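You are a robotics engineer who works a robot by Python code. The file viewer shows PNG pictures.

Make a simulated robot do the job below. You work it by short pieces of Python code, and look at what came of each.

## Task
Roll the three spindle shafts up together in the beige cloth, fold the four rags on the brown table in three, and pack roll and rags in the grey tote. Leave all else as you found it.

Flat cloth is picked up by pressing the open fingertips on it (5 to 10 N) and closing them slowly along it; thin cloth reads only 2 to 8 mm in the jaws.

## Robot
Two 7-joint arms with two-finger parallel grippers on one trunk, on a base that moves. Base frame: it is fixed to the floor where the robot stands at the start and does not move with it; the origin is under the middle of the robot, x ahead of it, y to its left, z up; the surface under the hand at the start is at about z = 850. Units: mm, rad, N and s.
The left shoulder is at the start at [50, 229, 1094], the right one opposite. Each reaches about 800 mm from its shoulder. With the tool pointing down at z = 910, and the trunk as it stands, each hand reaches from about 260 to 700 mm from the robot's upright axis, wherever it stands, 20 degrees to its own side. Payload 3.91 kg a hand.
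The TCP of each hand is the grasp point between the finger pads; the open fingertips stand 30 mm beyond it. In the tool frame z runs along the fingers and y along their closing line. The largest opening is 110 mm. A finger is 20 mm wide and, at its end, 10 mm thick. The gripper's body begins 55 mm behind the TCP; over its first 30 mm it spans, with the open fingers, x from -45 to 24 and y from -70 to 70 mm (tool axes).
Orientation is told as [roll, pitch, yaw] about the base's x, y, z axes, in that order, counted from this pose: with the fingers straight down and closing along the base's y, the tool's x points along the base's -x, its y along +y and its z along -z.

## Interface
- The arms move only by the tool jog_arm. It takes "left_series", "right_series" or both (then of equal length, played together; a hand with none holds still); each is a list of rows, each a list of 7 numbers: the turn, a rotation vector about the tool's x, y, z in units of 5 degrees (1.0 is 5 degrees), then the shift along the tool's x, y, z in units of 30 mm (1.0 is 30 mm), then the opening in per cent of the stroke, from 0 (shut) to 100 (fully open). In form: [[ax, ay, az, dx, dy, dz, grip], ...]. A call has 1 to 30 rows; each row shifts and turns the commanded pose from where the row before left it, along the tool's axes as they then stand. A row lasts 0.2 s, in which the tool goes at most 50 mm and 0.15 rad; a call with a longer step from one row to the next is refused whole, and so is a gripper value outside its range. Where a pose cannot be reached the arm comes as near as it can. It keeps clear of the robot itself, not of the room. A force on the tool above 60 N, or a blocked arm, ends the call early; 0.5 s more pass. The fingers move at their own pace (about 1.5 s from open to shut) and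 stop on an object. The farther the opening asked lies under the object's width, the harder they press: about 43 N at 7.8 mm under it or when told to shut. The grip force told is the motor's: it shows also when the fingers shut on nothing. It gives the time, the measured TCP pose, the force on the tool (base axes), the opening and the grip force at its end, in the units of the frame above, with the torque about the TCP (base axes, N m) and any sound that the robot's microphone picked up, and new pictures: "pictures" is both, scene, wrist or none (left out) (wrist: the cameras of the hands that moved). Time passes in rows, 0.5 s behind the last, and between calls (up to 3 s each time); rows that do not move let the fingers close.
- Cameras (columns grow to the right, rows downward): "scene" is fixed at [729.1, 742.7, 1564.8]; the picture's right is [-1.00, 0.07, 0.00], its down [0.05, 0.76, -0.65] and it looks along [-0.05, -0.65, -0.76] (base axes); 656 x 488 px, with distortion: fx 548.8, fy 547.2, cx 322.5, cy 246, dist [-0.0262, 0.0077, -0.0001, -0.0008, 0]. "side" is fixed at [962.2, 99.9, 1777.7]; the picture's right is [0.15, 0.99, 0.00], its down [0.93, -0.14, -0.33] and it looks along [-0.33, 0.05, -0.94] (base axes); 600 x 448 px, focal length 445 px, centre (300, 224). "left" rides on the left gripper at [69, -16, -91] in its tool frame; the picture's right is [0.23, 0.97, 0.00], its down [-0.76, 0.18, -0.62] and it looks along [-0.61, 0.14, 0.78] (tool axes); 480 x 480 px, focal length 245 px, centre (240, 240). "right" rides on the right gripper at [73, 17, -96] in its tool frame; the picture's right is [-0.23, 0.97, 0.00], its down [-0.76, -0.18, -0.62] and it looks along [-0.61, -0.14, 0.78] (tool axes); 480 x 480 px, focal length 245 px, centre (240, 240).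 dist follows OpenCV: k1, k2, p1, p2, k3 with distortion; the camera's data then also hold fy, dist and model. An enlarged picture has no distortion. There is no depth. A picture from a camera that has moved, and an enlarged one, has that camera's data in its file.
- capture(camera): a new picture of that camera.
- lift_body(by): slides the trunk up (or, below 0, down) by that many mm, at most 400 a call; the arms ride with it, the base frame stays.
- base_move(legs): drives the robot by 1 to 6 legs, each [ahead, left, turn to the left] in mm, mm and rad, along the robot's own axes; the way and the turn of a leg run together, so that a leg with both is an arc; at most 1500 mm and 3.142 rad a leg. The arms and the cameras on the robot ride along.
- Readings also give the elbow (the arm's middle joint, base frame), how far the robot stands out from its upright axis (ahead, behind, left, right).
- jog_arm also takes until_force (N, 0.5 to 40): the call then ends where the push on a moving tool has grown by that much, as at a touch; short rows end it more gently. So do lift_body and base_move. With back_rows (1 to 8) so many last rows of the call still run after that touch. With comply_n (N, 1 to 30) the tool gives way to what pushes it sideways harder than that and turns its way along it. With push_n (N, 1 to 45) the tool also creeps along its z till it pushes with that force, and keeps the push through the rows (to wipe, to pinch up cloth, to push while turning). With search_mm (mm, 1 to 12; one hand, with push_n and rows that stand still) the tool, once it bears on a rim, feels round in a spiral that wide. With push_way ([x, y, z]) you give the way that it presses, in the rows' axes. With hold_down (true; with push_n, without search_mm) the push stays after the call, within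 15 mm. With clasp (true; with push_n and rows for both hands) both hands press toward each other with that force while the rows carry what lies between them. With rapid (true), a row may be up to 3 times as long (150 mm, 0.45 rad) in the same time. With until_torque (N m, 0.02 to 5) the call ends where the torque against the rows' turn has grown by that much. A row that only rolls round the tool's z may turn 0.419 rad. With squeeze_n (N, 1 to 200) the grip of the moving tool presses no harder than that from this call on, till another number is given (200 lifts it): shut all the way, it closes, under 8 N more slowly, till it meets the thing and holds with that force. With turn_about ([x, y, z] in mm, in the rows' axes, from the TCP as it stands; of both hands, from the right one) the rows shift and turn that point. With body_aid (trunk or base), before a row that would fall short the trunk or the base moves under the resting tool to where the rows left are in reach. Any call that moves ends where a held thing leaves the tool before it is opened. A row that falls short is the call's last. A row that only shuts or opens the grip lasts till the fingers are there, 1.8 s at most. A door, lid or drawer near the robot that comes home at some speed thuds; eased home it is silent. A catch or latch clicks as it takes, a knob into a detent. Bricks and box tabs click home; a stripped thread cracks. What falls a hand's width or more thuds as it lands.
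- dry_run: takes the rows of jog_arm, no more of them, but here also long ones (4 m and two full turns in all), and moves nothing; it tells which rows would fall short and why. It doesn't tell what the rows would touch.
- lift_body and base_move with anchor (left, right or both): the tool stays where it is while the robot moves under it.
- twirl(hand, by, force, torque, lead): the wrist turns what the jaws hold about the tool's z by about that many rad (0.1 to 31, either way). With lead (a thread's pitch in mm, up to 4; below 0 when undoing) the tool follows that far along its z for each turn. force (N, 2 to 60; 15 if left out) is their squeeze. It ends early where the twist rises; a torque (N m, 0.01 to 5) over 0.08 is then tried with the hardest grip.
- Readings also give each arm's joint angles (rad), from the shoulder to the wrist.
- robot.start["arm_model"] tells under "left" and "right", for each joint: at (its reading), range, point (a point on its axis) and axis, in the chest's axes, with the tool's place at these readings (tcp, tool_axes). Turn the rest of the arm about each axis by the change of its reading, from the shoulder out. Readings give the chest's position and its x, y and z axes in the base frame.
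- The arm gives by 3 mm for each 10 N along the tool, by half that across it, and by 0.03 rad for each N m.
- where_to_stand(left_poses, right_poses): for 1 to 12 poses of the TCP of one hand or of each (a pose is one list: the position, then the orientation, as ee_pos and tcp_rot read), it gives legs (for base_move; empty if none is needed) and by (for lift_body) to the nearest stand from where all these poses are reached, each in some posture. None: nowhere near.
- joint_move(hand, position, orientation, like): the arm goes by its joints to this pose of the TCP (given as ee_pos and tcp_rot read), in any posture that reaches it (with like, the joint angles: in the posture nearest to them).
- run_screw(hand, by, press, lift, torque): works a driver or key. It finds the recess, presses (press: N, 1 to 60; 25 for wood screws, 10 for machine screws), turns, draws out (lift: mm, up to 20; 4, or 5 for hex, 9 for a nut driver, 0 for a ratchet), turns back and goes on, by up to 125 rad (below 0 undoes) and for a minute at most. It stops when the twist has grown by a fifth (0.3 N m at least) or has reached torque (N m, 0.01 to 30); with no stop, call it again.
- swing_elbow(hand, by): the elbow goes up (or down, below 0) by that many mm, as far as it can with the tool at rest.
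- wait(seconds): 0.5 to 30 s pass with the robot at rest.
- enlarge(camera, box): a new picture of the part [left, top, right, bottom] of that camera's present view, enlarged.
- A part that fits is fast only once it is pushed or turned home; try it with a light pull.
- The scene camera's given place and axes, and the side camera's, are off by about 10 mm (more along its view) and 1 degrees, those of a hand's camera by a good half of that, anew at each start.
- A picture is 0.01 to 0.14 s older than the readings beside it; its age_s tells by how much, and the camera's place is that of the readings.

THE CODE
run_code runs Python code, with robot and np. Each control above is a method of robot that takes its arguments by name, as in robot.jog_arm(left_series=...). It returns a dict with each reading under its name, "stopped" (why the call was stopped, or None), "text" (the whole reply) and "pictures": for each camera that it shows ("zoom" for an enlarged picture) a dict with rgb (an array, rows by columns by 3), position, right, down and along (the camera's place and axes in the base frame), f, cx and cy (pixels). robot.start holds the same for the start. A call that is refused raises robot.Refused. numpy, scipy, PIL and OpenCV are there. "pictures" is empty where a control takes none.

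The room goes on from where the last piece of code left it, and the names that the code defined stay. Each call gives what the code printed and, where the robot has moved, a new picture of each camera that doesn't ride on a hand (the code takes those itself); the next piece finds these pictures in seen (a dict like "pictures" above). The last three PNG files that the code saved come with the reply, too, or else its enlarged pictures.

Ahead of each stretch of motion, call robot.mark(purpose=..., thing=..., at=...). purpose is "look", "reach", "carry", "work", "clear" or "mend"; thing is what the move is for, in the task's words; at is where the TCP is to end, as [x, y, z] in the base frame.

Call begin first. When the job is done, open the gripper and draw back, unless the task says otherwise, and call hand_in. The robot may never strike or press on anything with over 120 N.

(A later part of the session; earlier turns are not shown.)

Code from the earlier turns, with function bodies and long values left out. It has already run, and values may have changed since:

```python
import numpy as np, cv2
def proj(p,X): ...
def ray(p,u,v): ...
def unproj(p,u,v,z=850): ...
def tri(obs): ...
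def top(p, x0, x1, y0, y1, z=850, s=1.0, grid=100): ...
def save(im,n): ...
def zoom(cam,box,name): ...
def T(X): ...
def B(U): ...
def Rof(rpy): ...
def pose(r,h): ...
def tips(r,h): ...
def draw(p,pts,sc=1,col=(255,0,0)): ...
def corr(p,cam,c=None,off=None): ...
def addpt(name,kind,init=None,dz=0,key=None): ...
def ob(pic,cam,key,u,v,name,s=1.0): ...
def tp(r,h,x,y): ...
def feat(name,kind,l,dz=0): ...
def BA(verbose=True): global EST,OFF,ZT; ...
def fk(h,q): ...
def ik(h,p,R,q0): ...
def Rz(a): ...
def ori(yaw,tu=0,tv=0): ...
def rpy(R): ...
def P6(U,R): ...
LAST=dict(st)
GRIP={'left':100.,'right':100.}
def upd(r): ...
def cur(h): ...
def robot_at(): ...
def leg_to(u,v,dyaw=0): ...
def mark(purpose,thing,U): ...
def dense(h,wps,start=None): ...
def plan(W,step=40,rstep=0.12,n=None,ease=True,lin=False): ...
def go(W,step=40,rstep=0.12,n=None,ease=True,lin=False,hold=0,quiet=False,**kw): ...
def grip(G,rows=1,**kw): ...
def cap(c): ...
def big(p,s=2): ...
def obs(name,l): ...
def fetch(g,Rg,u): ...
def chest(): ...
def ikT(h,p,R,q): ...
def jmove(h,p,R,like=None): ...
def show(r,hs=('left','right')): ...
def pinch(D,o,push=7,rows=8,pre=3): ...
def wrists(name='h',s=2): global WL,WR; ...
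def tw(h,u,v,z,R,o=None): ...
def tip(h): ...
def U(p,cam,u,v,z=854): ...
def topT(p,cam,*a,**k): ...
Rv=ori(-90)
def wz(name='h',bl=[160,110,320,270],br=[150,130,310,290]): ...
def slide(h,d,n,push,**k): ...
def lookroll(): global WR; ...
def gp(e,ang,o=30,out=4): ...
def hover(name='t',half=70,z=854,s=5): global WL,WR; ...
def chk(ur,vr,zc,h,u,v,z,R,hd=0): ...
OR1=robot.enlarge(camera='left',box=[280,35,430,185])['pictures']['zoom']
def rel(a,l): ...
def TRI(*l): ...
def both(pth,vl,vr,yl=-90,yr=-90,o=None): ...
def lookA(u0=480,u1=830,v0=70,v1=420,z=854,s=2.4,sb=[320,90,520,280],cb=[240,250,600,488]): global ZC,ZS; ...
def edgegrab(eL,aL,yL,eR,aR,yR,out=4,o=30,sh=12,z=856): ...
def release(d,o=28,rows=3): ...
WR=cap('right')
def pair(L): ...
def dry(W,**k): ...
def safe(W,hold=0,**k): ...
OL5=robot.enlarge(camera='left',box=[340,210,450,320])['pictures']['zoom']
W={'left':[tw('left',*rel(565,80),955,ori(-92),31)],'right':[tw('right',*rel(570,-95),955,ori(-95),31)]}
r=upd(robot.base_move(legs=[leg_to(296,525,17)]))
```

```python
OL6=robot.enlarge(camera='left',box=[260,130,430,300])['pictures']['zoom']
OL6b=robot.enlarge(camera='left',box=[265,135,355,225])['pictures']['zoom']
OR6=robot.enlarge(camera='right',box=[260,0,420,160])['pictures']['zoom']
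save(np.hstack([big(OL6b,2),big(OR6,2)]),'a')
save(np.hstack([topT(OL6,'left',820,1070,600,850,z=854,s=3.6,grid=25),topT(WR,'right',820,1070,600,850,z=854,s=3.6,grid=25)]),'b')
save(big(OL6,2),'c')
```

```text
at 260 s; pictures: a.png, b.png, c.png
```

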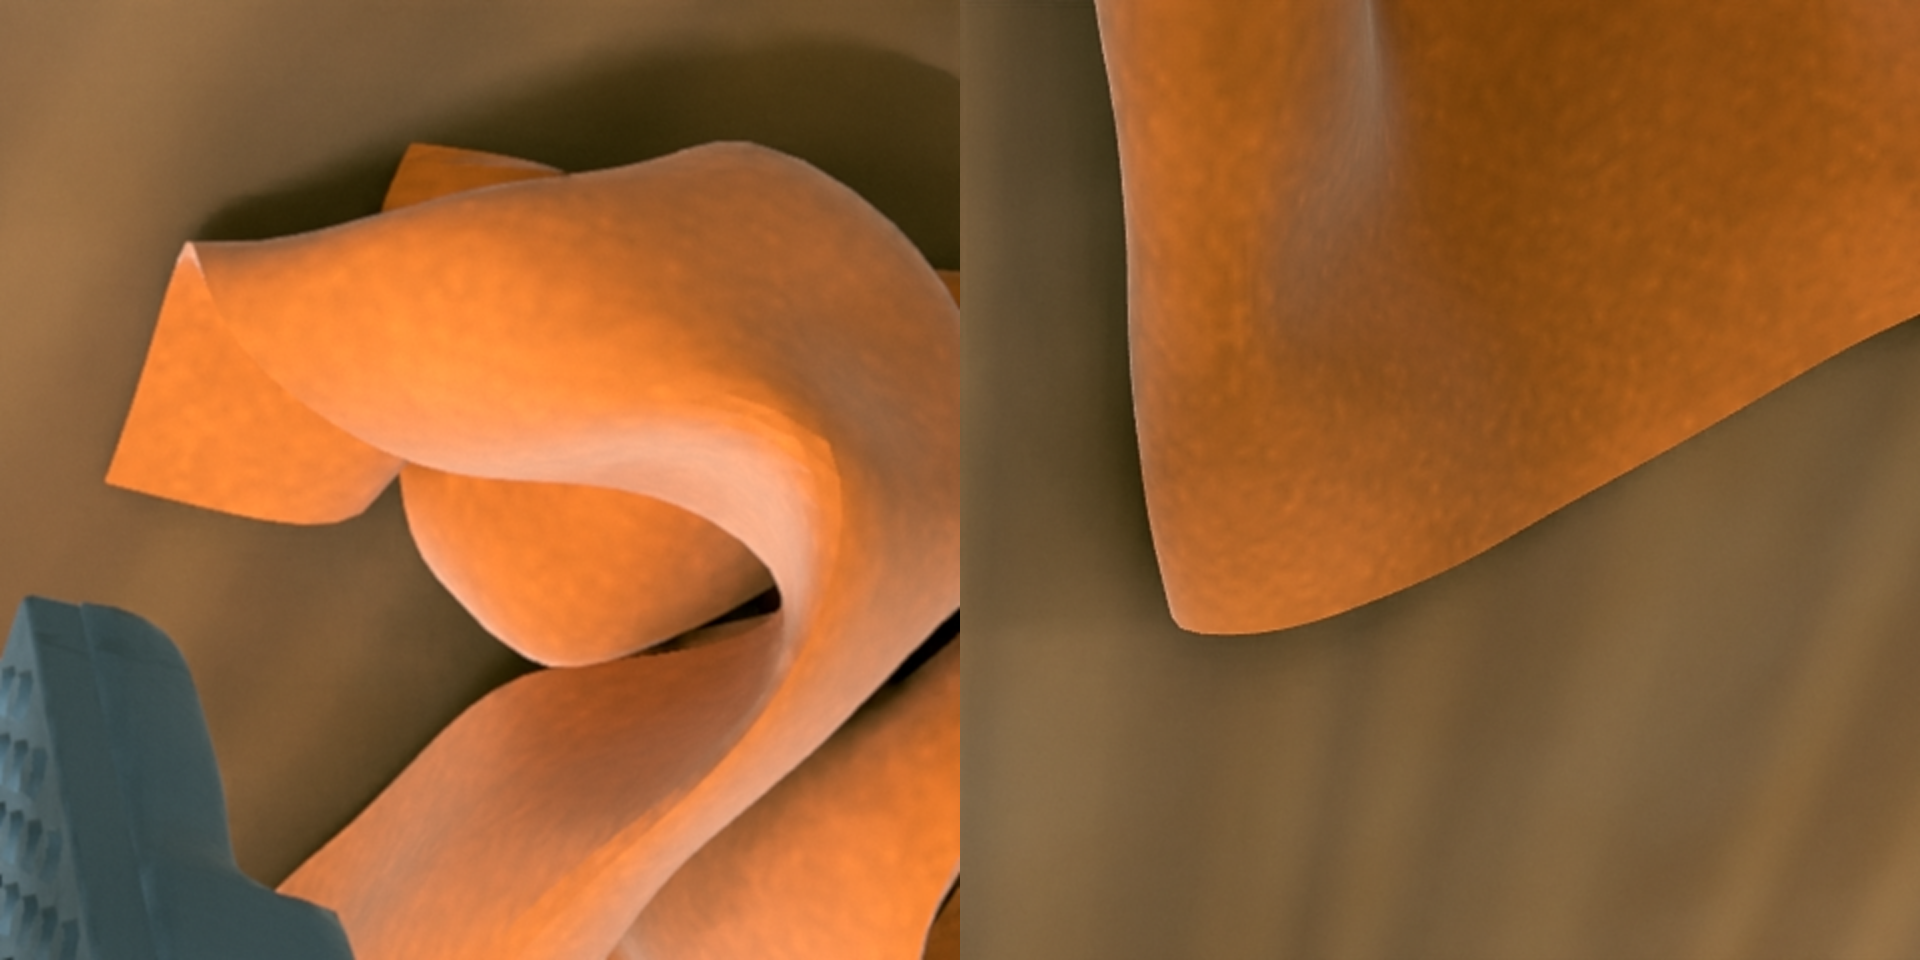

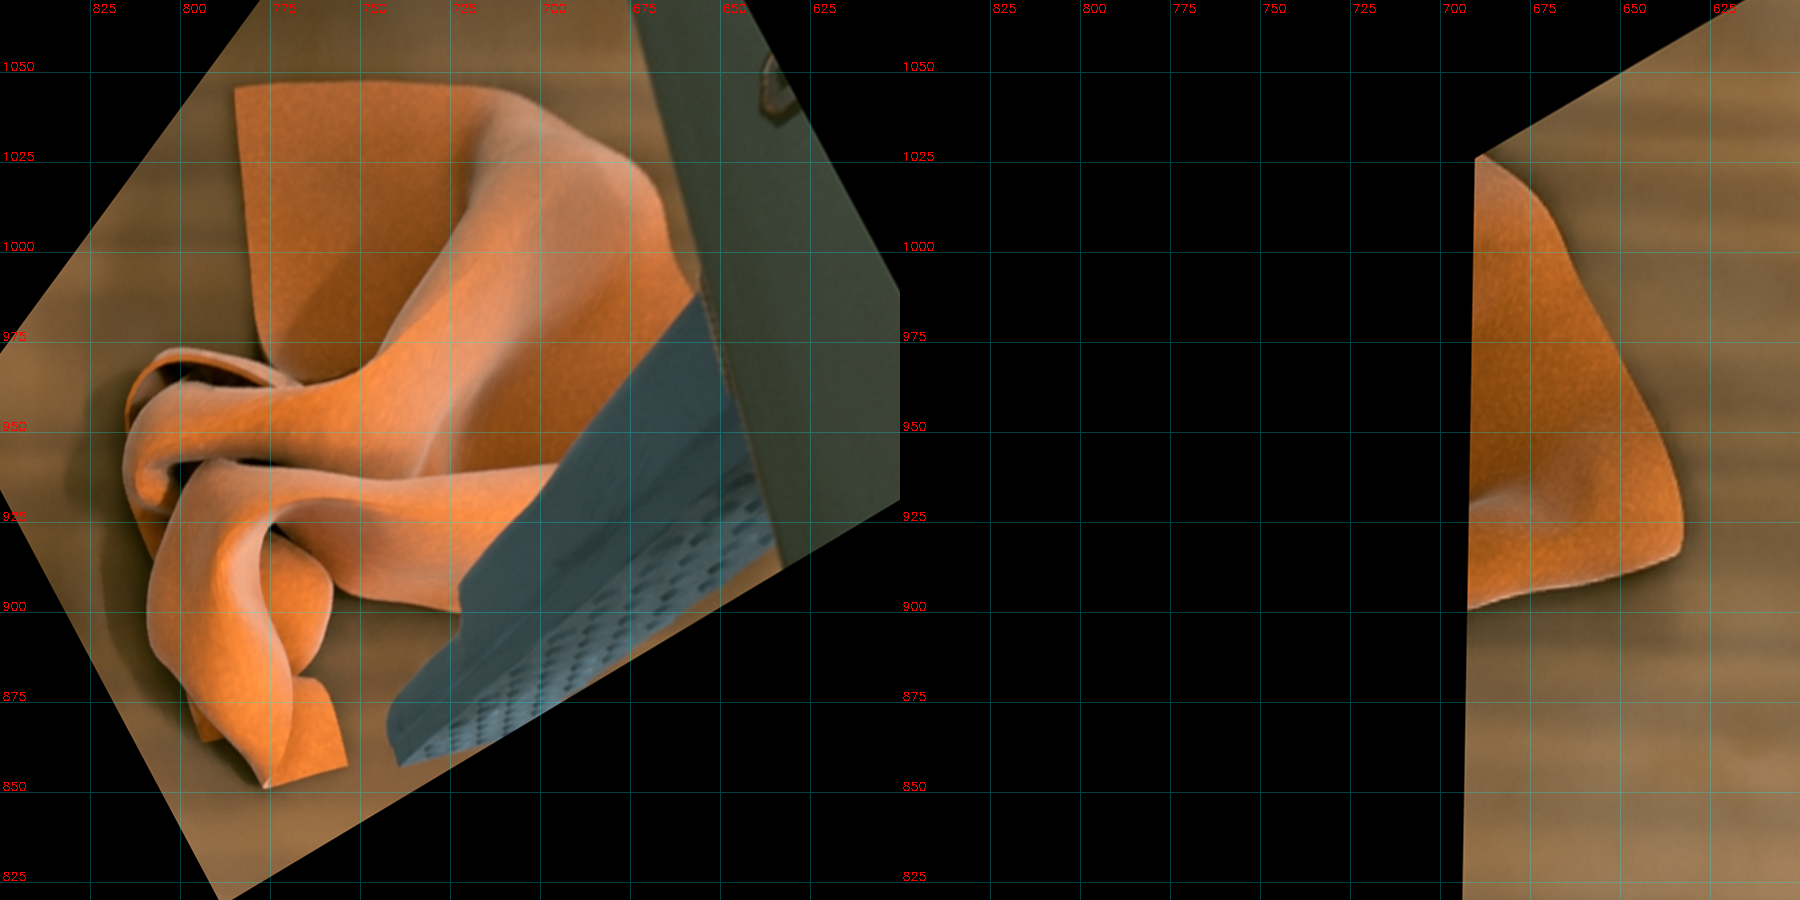

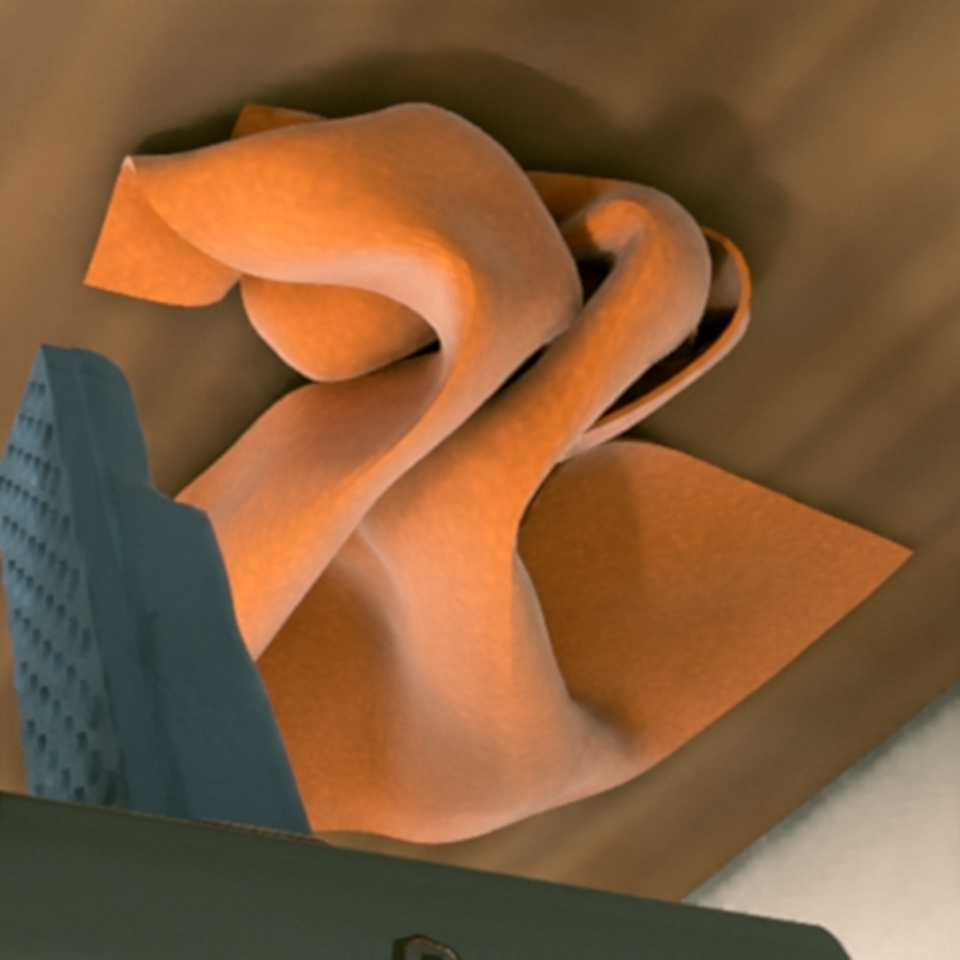

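```python
cB,nB=gp((907.5,659),191.5,31,4); print(cB)
mark('reach','orange rag: right corner',[*cB,886])
W={'right':[tw('right',cB[0]-8,cB[1]-12,915,ori(-78.5),31),tw('right',*cB,888,ori(-78.5),31)],
   'left':[tw('left',806,768,965,ori(-75),31),tw('left',804,770,970,ori(-75),31)]}
r=safe(W,step=25,hold=1)
hover('h',z=858)
save(big(robot.enlarge(camera='right',box=[140,90,380,330])['pictures']['zoom'],2),'a')
```

```text
[918.8 661.3]
7 rows: every row is in reach
t=261.8 stopped=None
 right: [917.2 661.8 918.1] yaw -78.5 tu -0.2 tv 0.3 F [0.8 0.4 0. ] open 30.0 gf 0.1 elbow [ 666.  497. 1101.]
 left: [803.4 782.1 994.2] yaw -75.1 tu -0.2 tv -0.2 F [0.8 0.  0.1] open 30.5 gf 0.0 elbow [ 533.7  912.9 1177. ] 
left tip [804.2 771.  969.2]
right tip [917.1 662.  888.1]
at 262 s; pictures: scene, side, h.png, a.png
```

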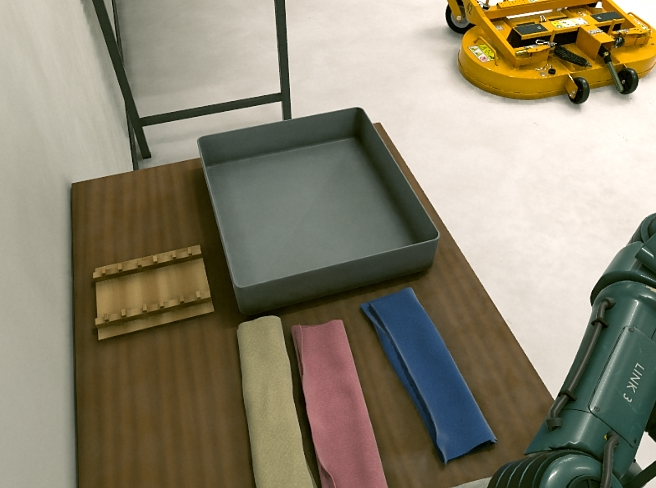

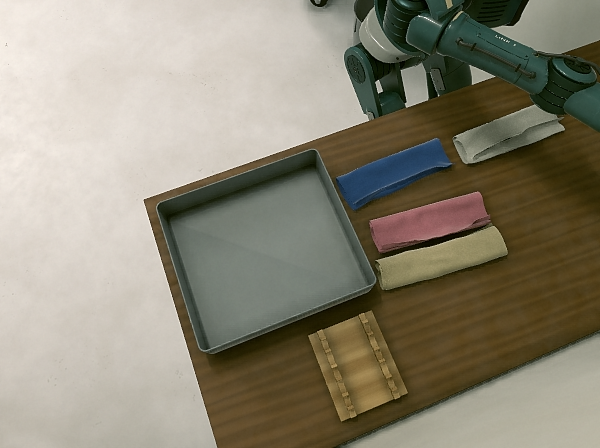

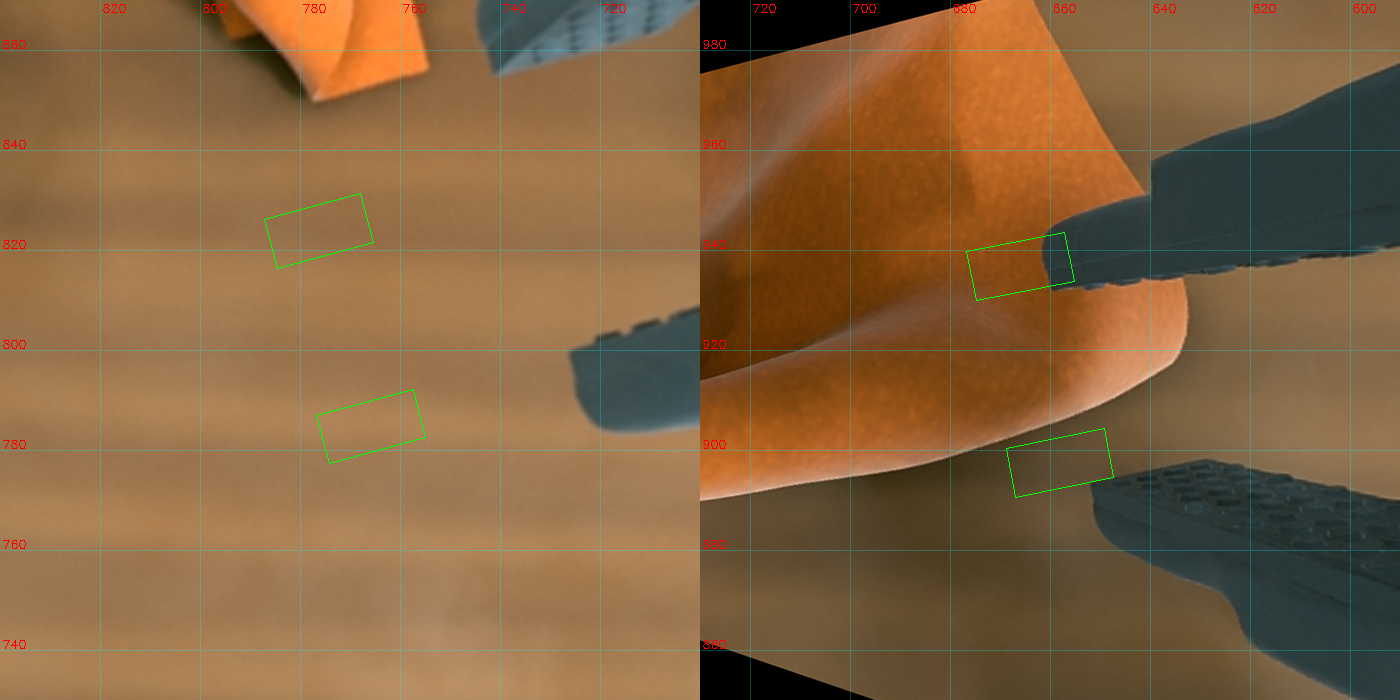

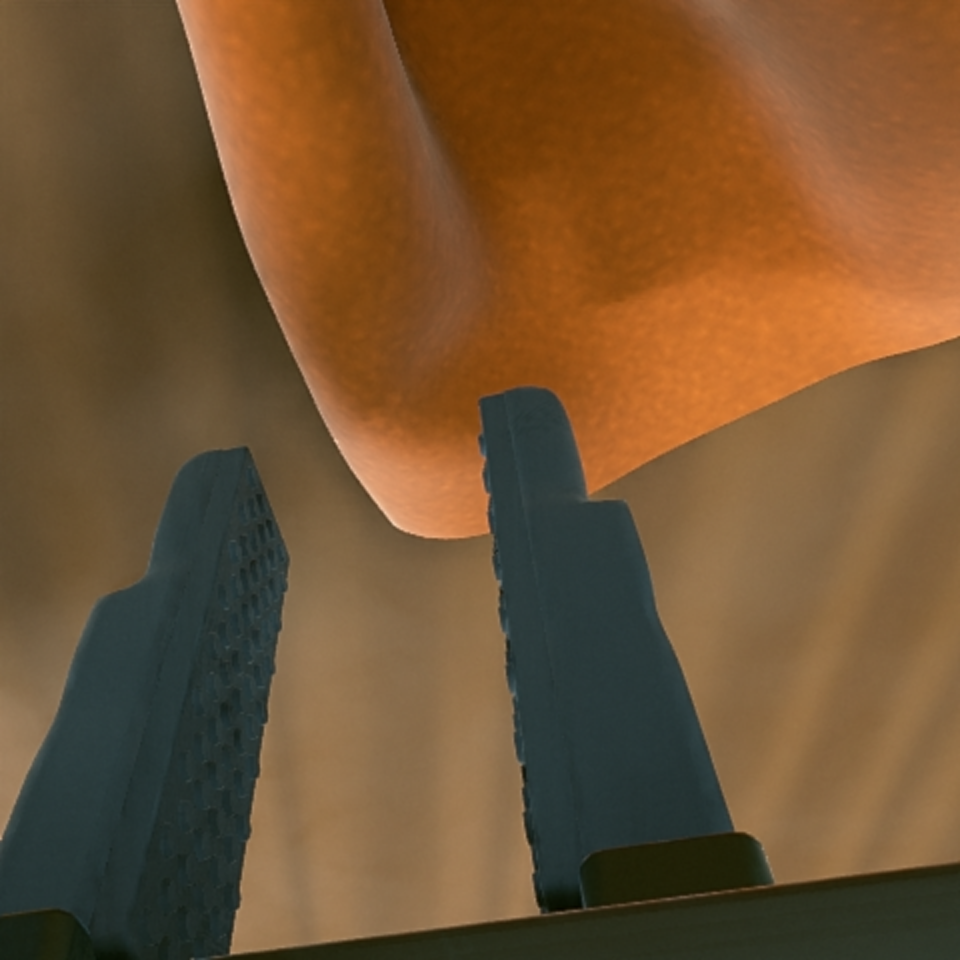

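```python
cB,nB=gp((905.5,658),194,29,4); print(cB)
go({'right':[tw('right',*cB,870,ori(-76),29),tw('right',*cB,856,ori(-76),29)]},step=16,quiet=True)
r=pinch({'right':[*(-7*nB),0]},29,rows=7,pre=2); print(tip('right'))
wz(bl=[240,110,440,310],br=[150,110,330,290])
```

```text
[915.7 660.5]
t=264.5 stopped=None
 right: [918.6 660.4 883.6] yaw -76.0 tu 0.5 tv 0.0 F [2.  1.  7.4] open 20.2 gf 1.3 elbow [ 673.3  484.9 1089. ] ['right hand out of reach, approached as far as the arm can: row 4 (row 4: the arm is stretched; short by 1.0 mm and 0.0 rad)']
[918.9 660.4 853.6]
at 264 s; pictures: scene, side, h.png
```

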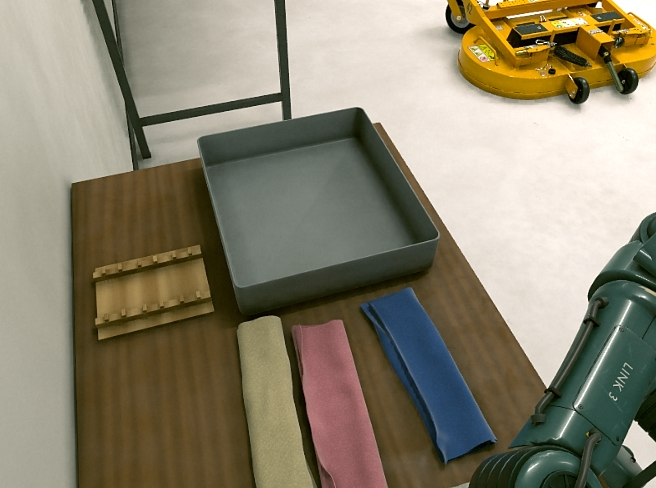

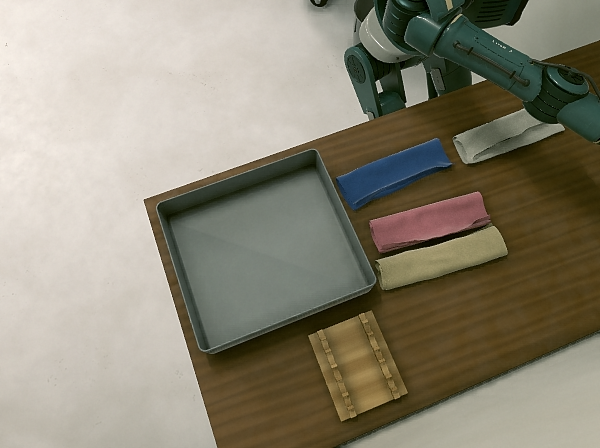

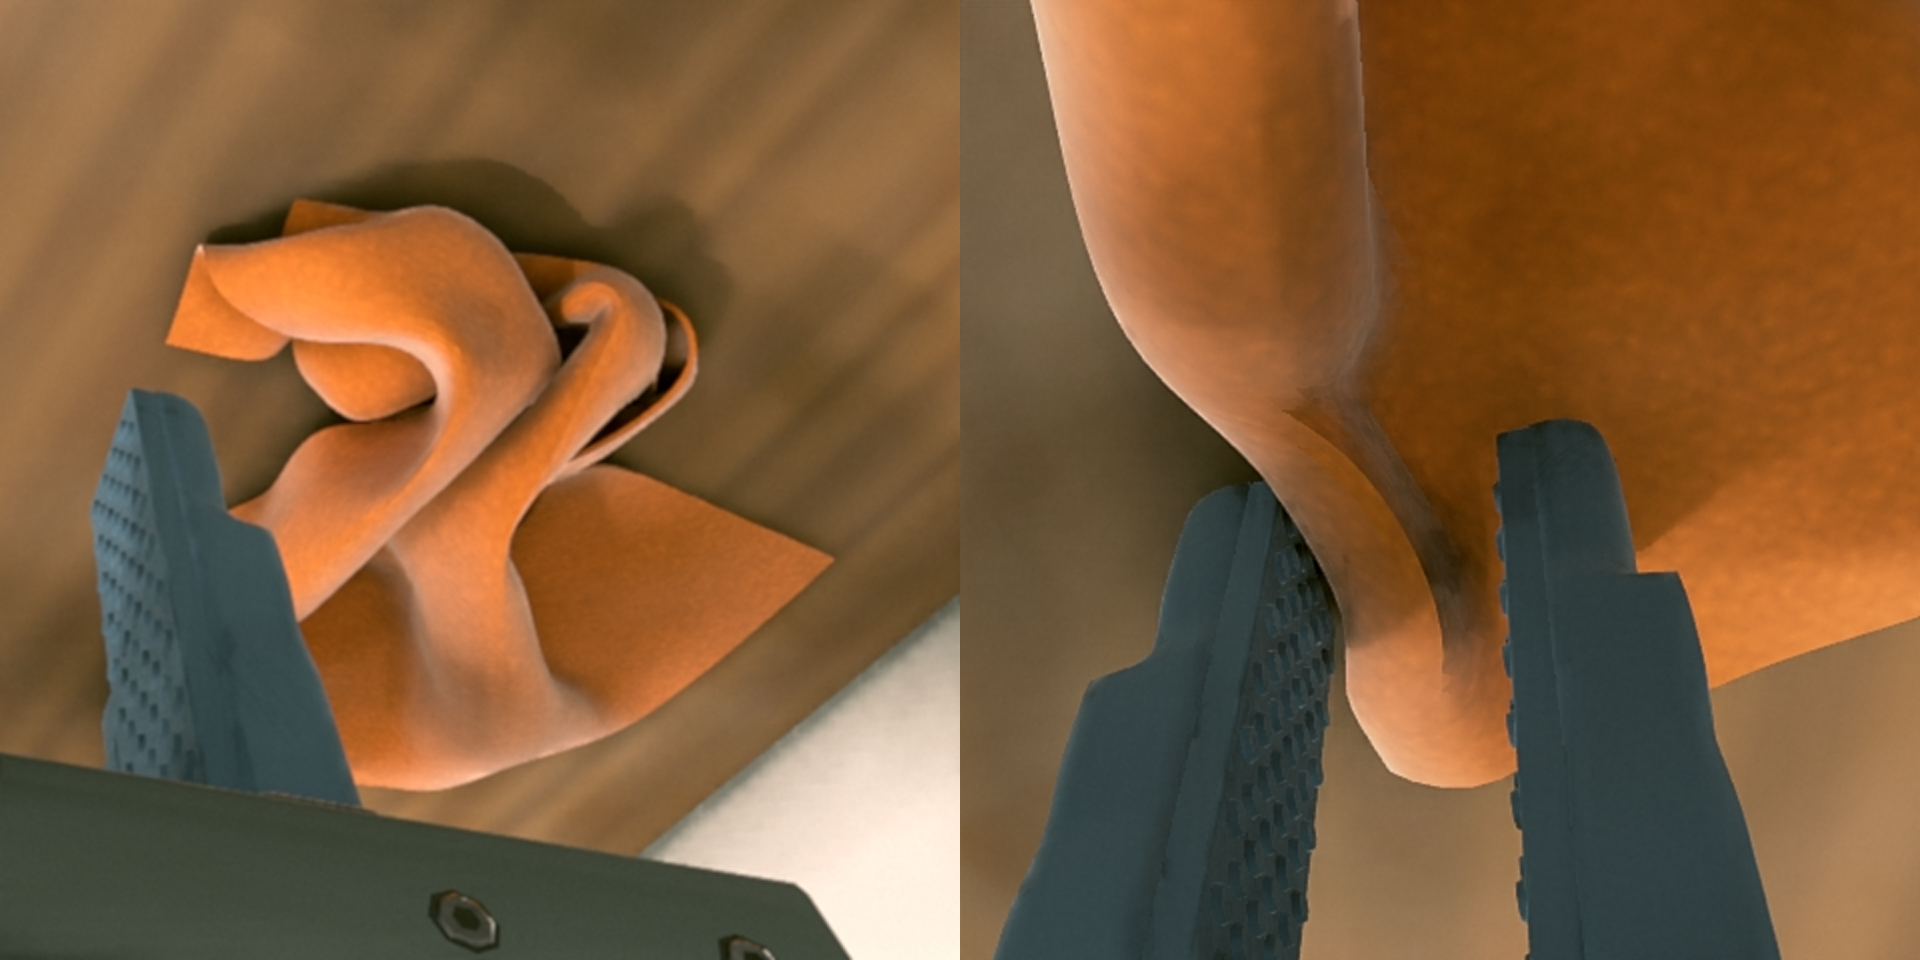

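```python
GRIP['right']=18.5
r=pinch({'right':[-1,0,0]},20,rows=5,pre=0); print(tip('right'))
wz(bl=[240,110,440,310],br=[150,110,330,290])
```

```text
t=266.3 stopped=None
 right: [917.  659.9 883.8] yaw -76.1 tu 0.5 tv -0.3 F [1.3 0.3 7.3] open 8.9 gf 30.1 elbow [ 674.1  483.7 1090. ] 
[917.3 659.8 853.8]
at 266 s; pictures: scene, side, h.png
```

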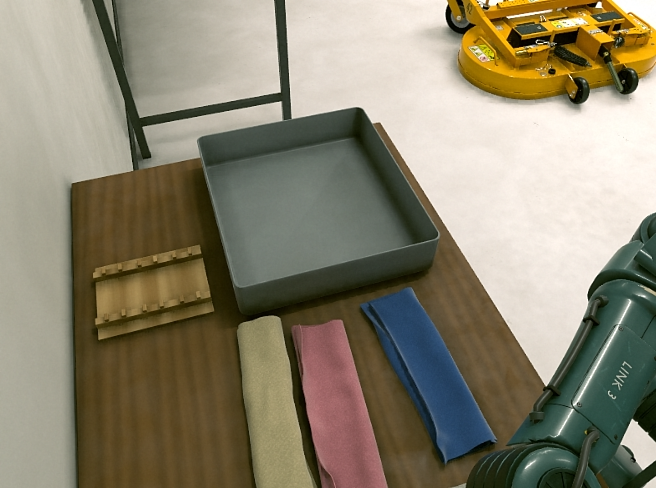

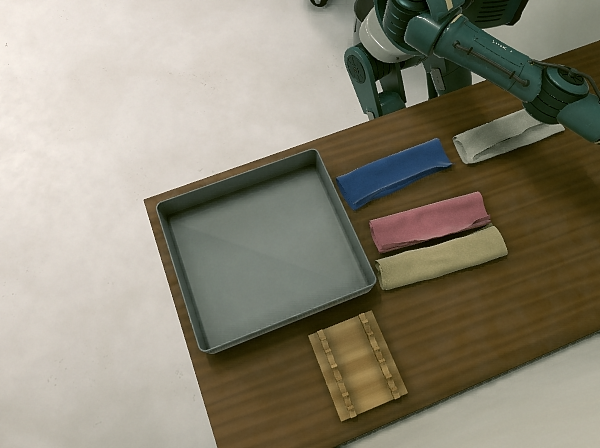

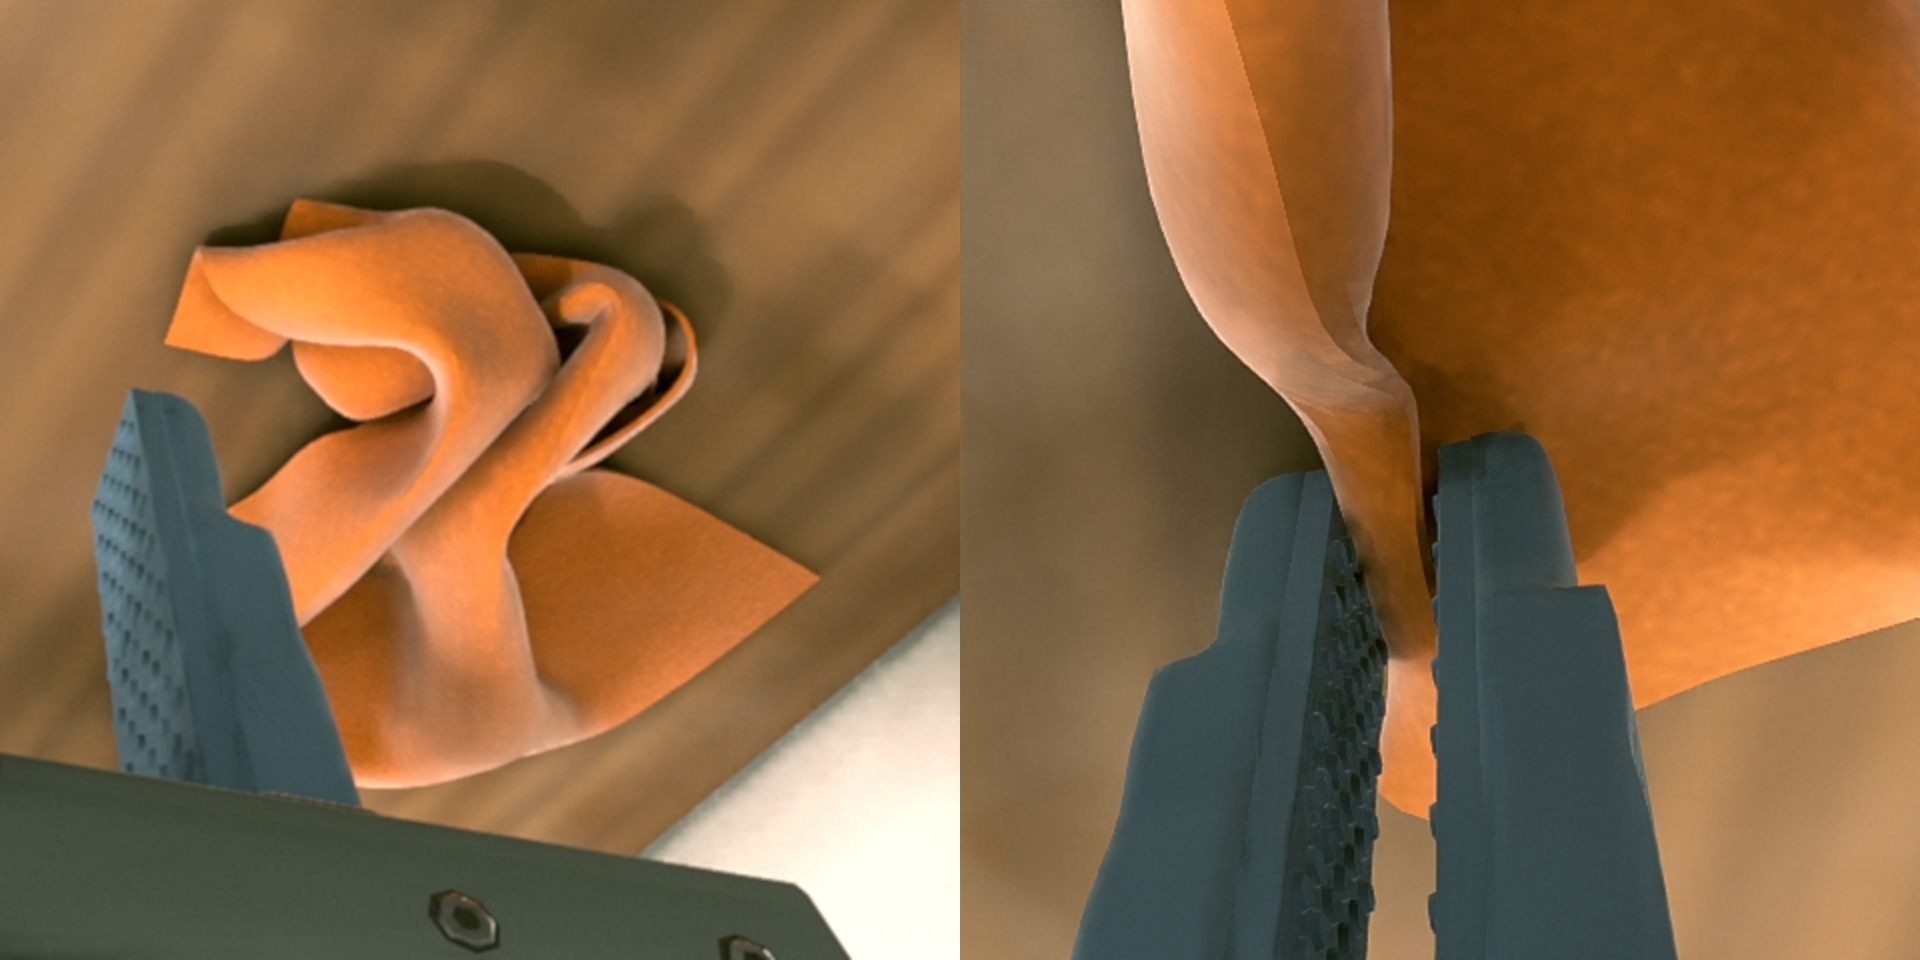

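```python
mark('work','orange rag: pull it open by one corner',[850,540,960])
W={'right':[tw('right',908,650,885,ori(-78)),tw('right',885,600,920,ori(-82)),tw('right',858,540,930,ori(-88))]}
r=safe(W,step=22,hold=1)
wrists()
save(big(robot.enarge(camera='side',box=[440,80,600,260])['pictures']['zoom'],1) if False else big(robot.enlarge(camera='side',box=[440,80,600,260])['pictures']['zoom'],2),'a')
```

```text
11 rows: every row is in reach
t=268.8 stopped=None
 right: [858.1 539.3 956.2] yaw -87.8 tu -0.5 tv -0.0 F [0.6 0.4 0. ] open 2.4 gf 42.5 elbow [ 707.4  281.9 1178.9]
at 269 s; pictures: scene, side, h.png, a.png
```

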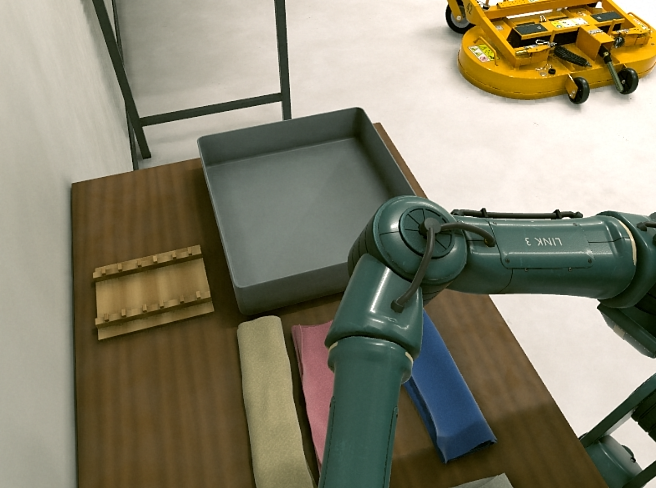

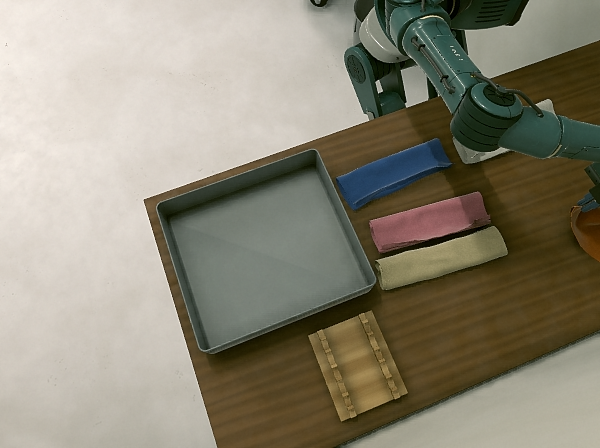

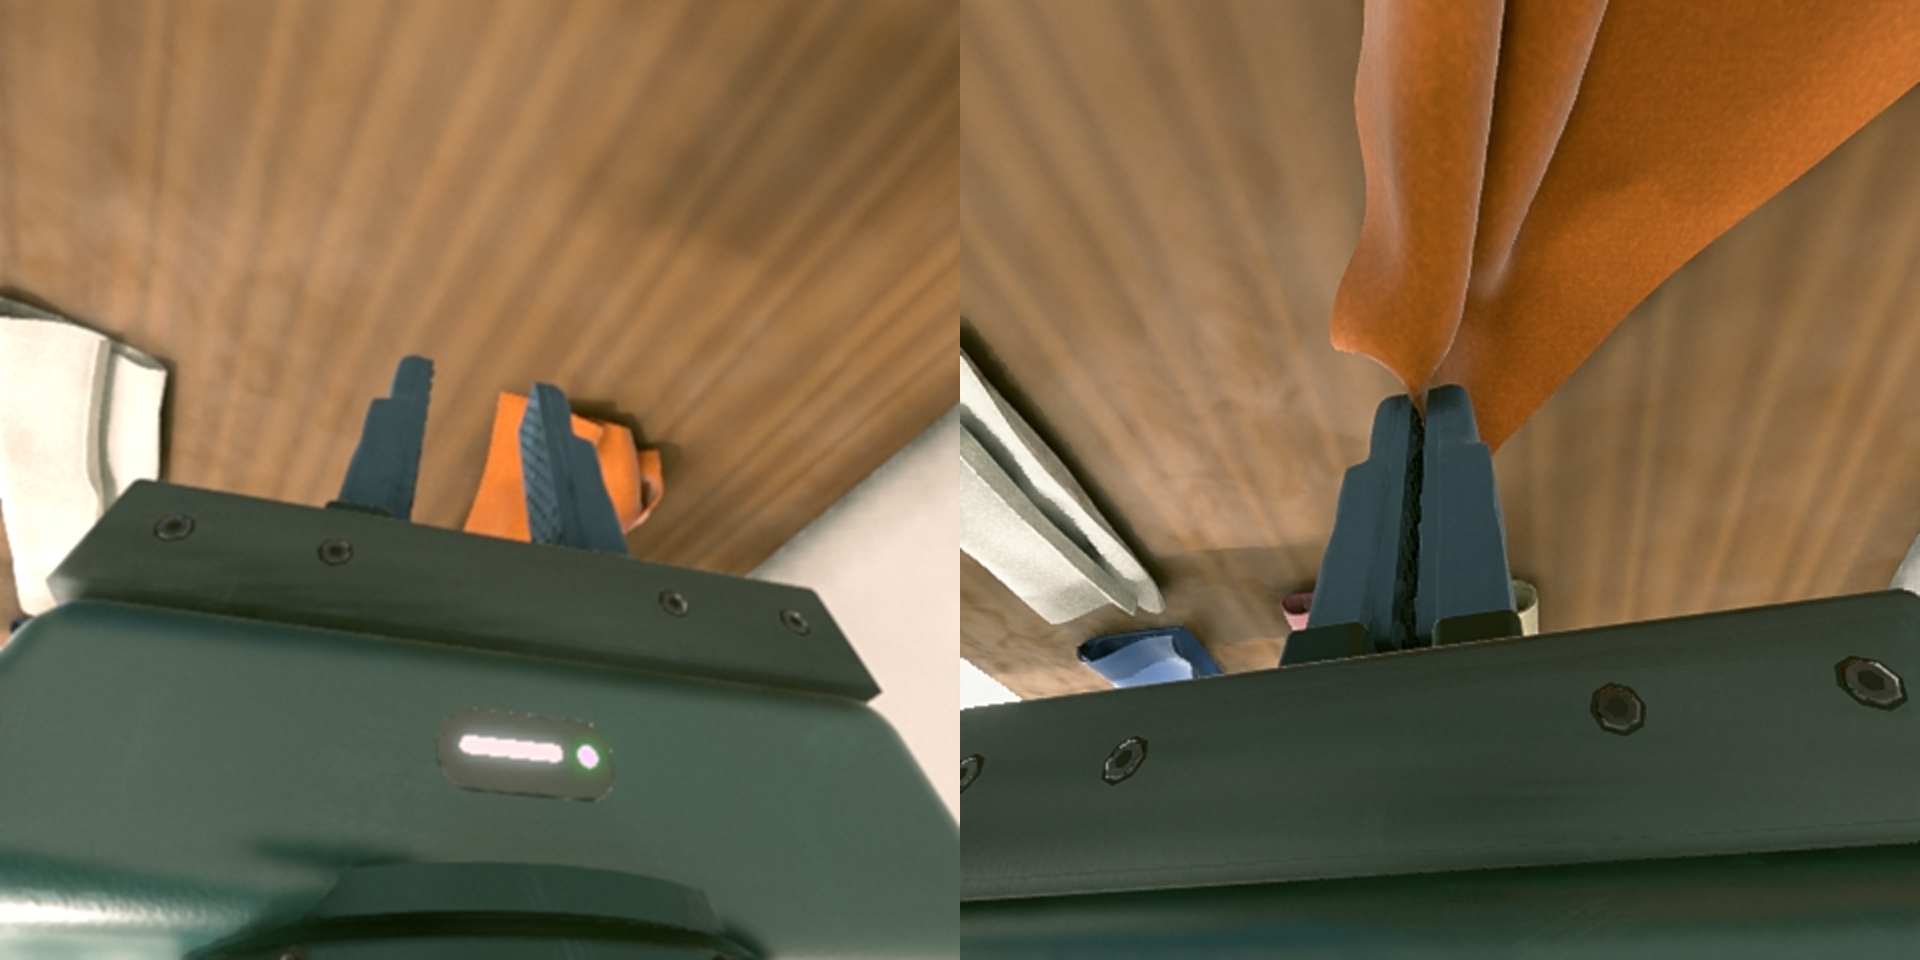

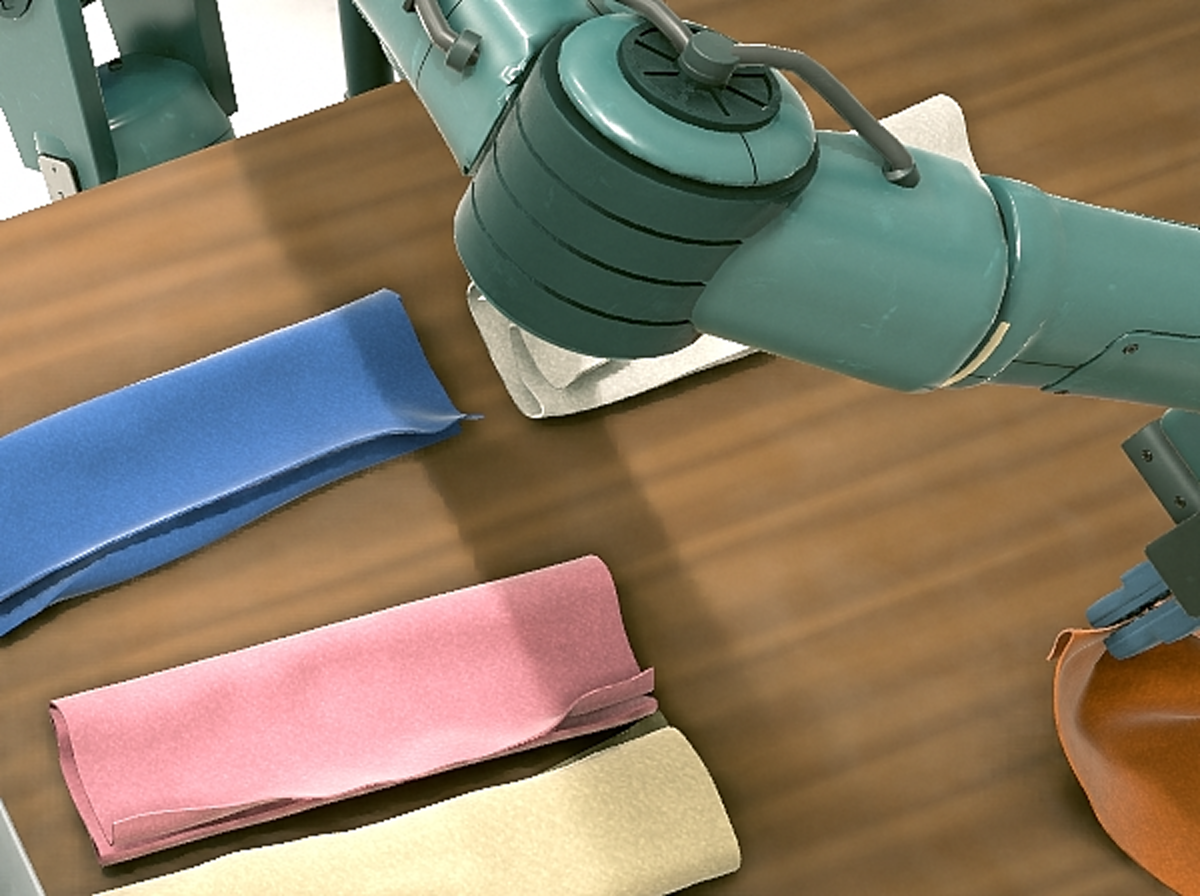

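```python
OL7=robot.enlarge(camera='left',box=[220,170,350,300])['pictures']['zoom']
save(big(OL7,2),'a')
save(np.hstack([topT(OL7,'left',780,1030,580,830,z=854,s=3.6,grid=25),topT(WR,'right',780,1030,480,730,z=870,s=3.6,grid=25)]),'b')
save(big(robot.enlarge(camera='side',box=[555,180,600,280])['pictures']['zoom'],2),'c')
```

```text
at 269 s; pictures: a.png, b.png, c.png
```

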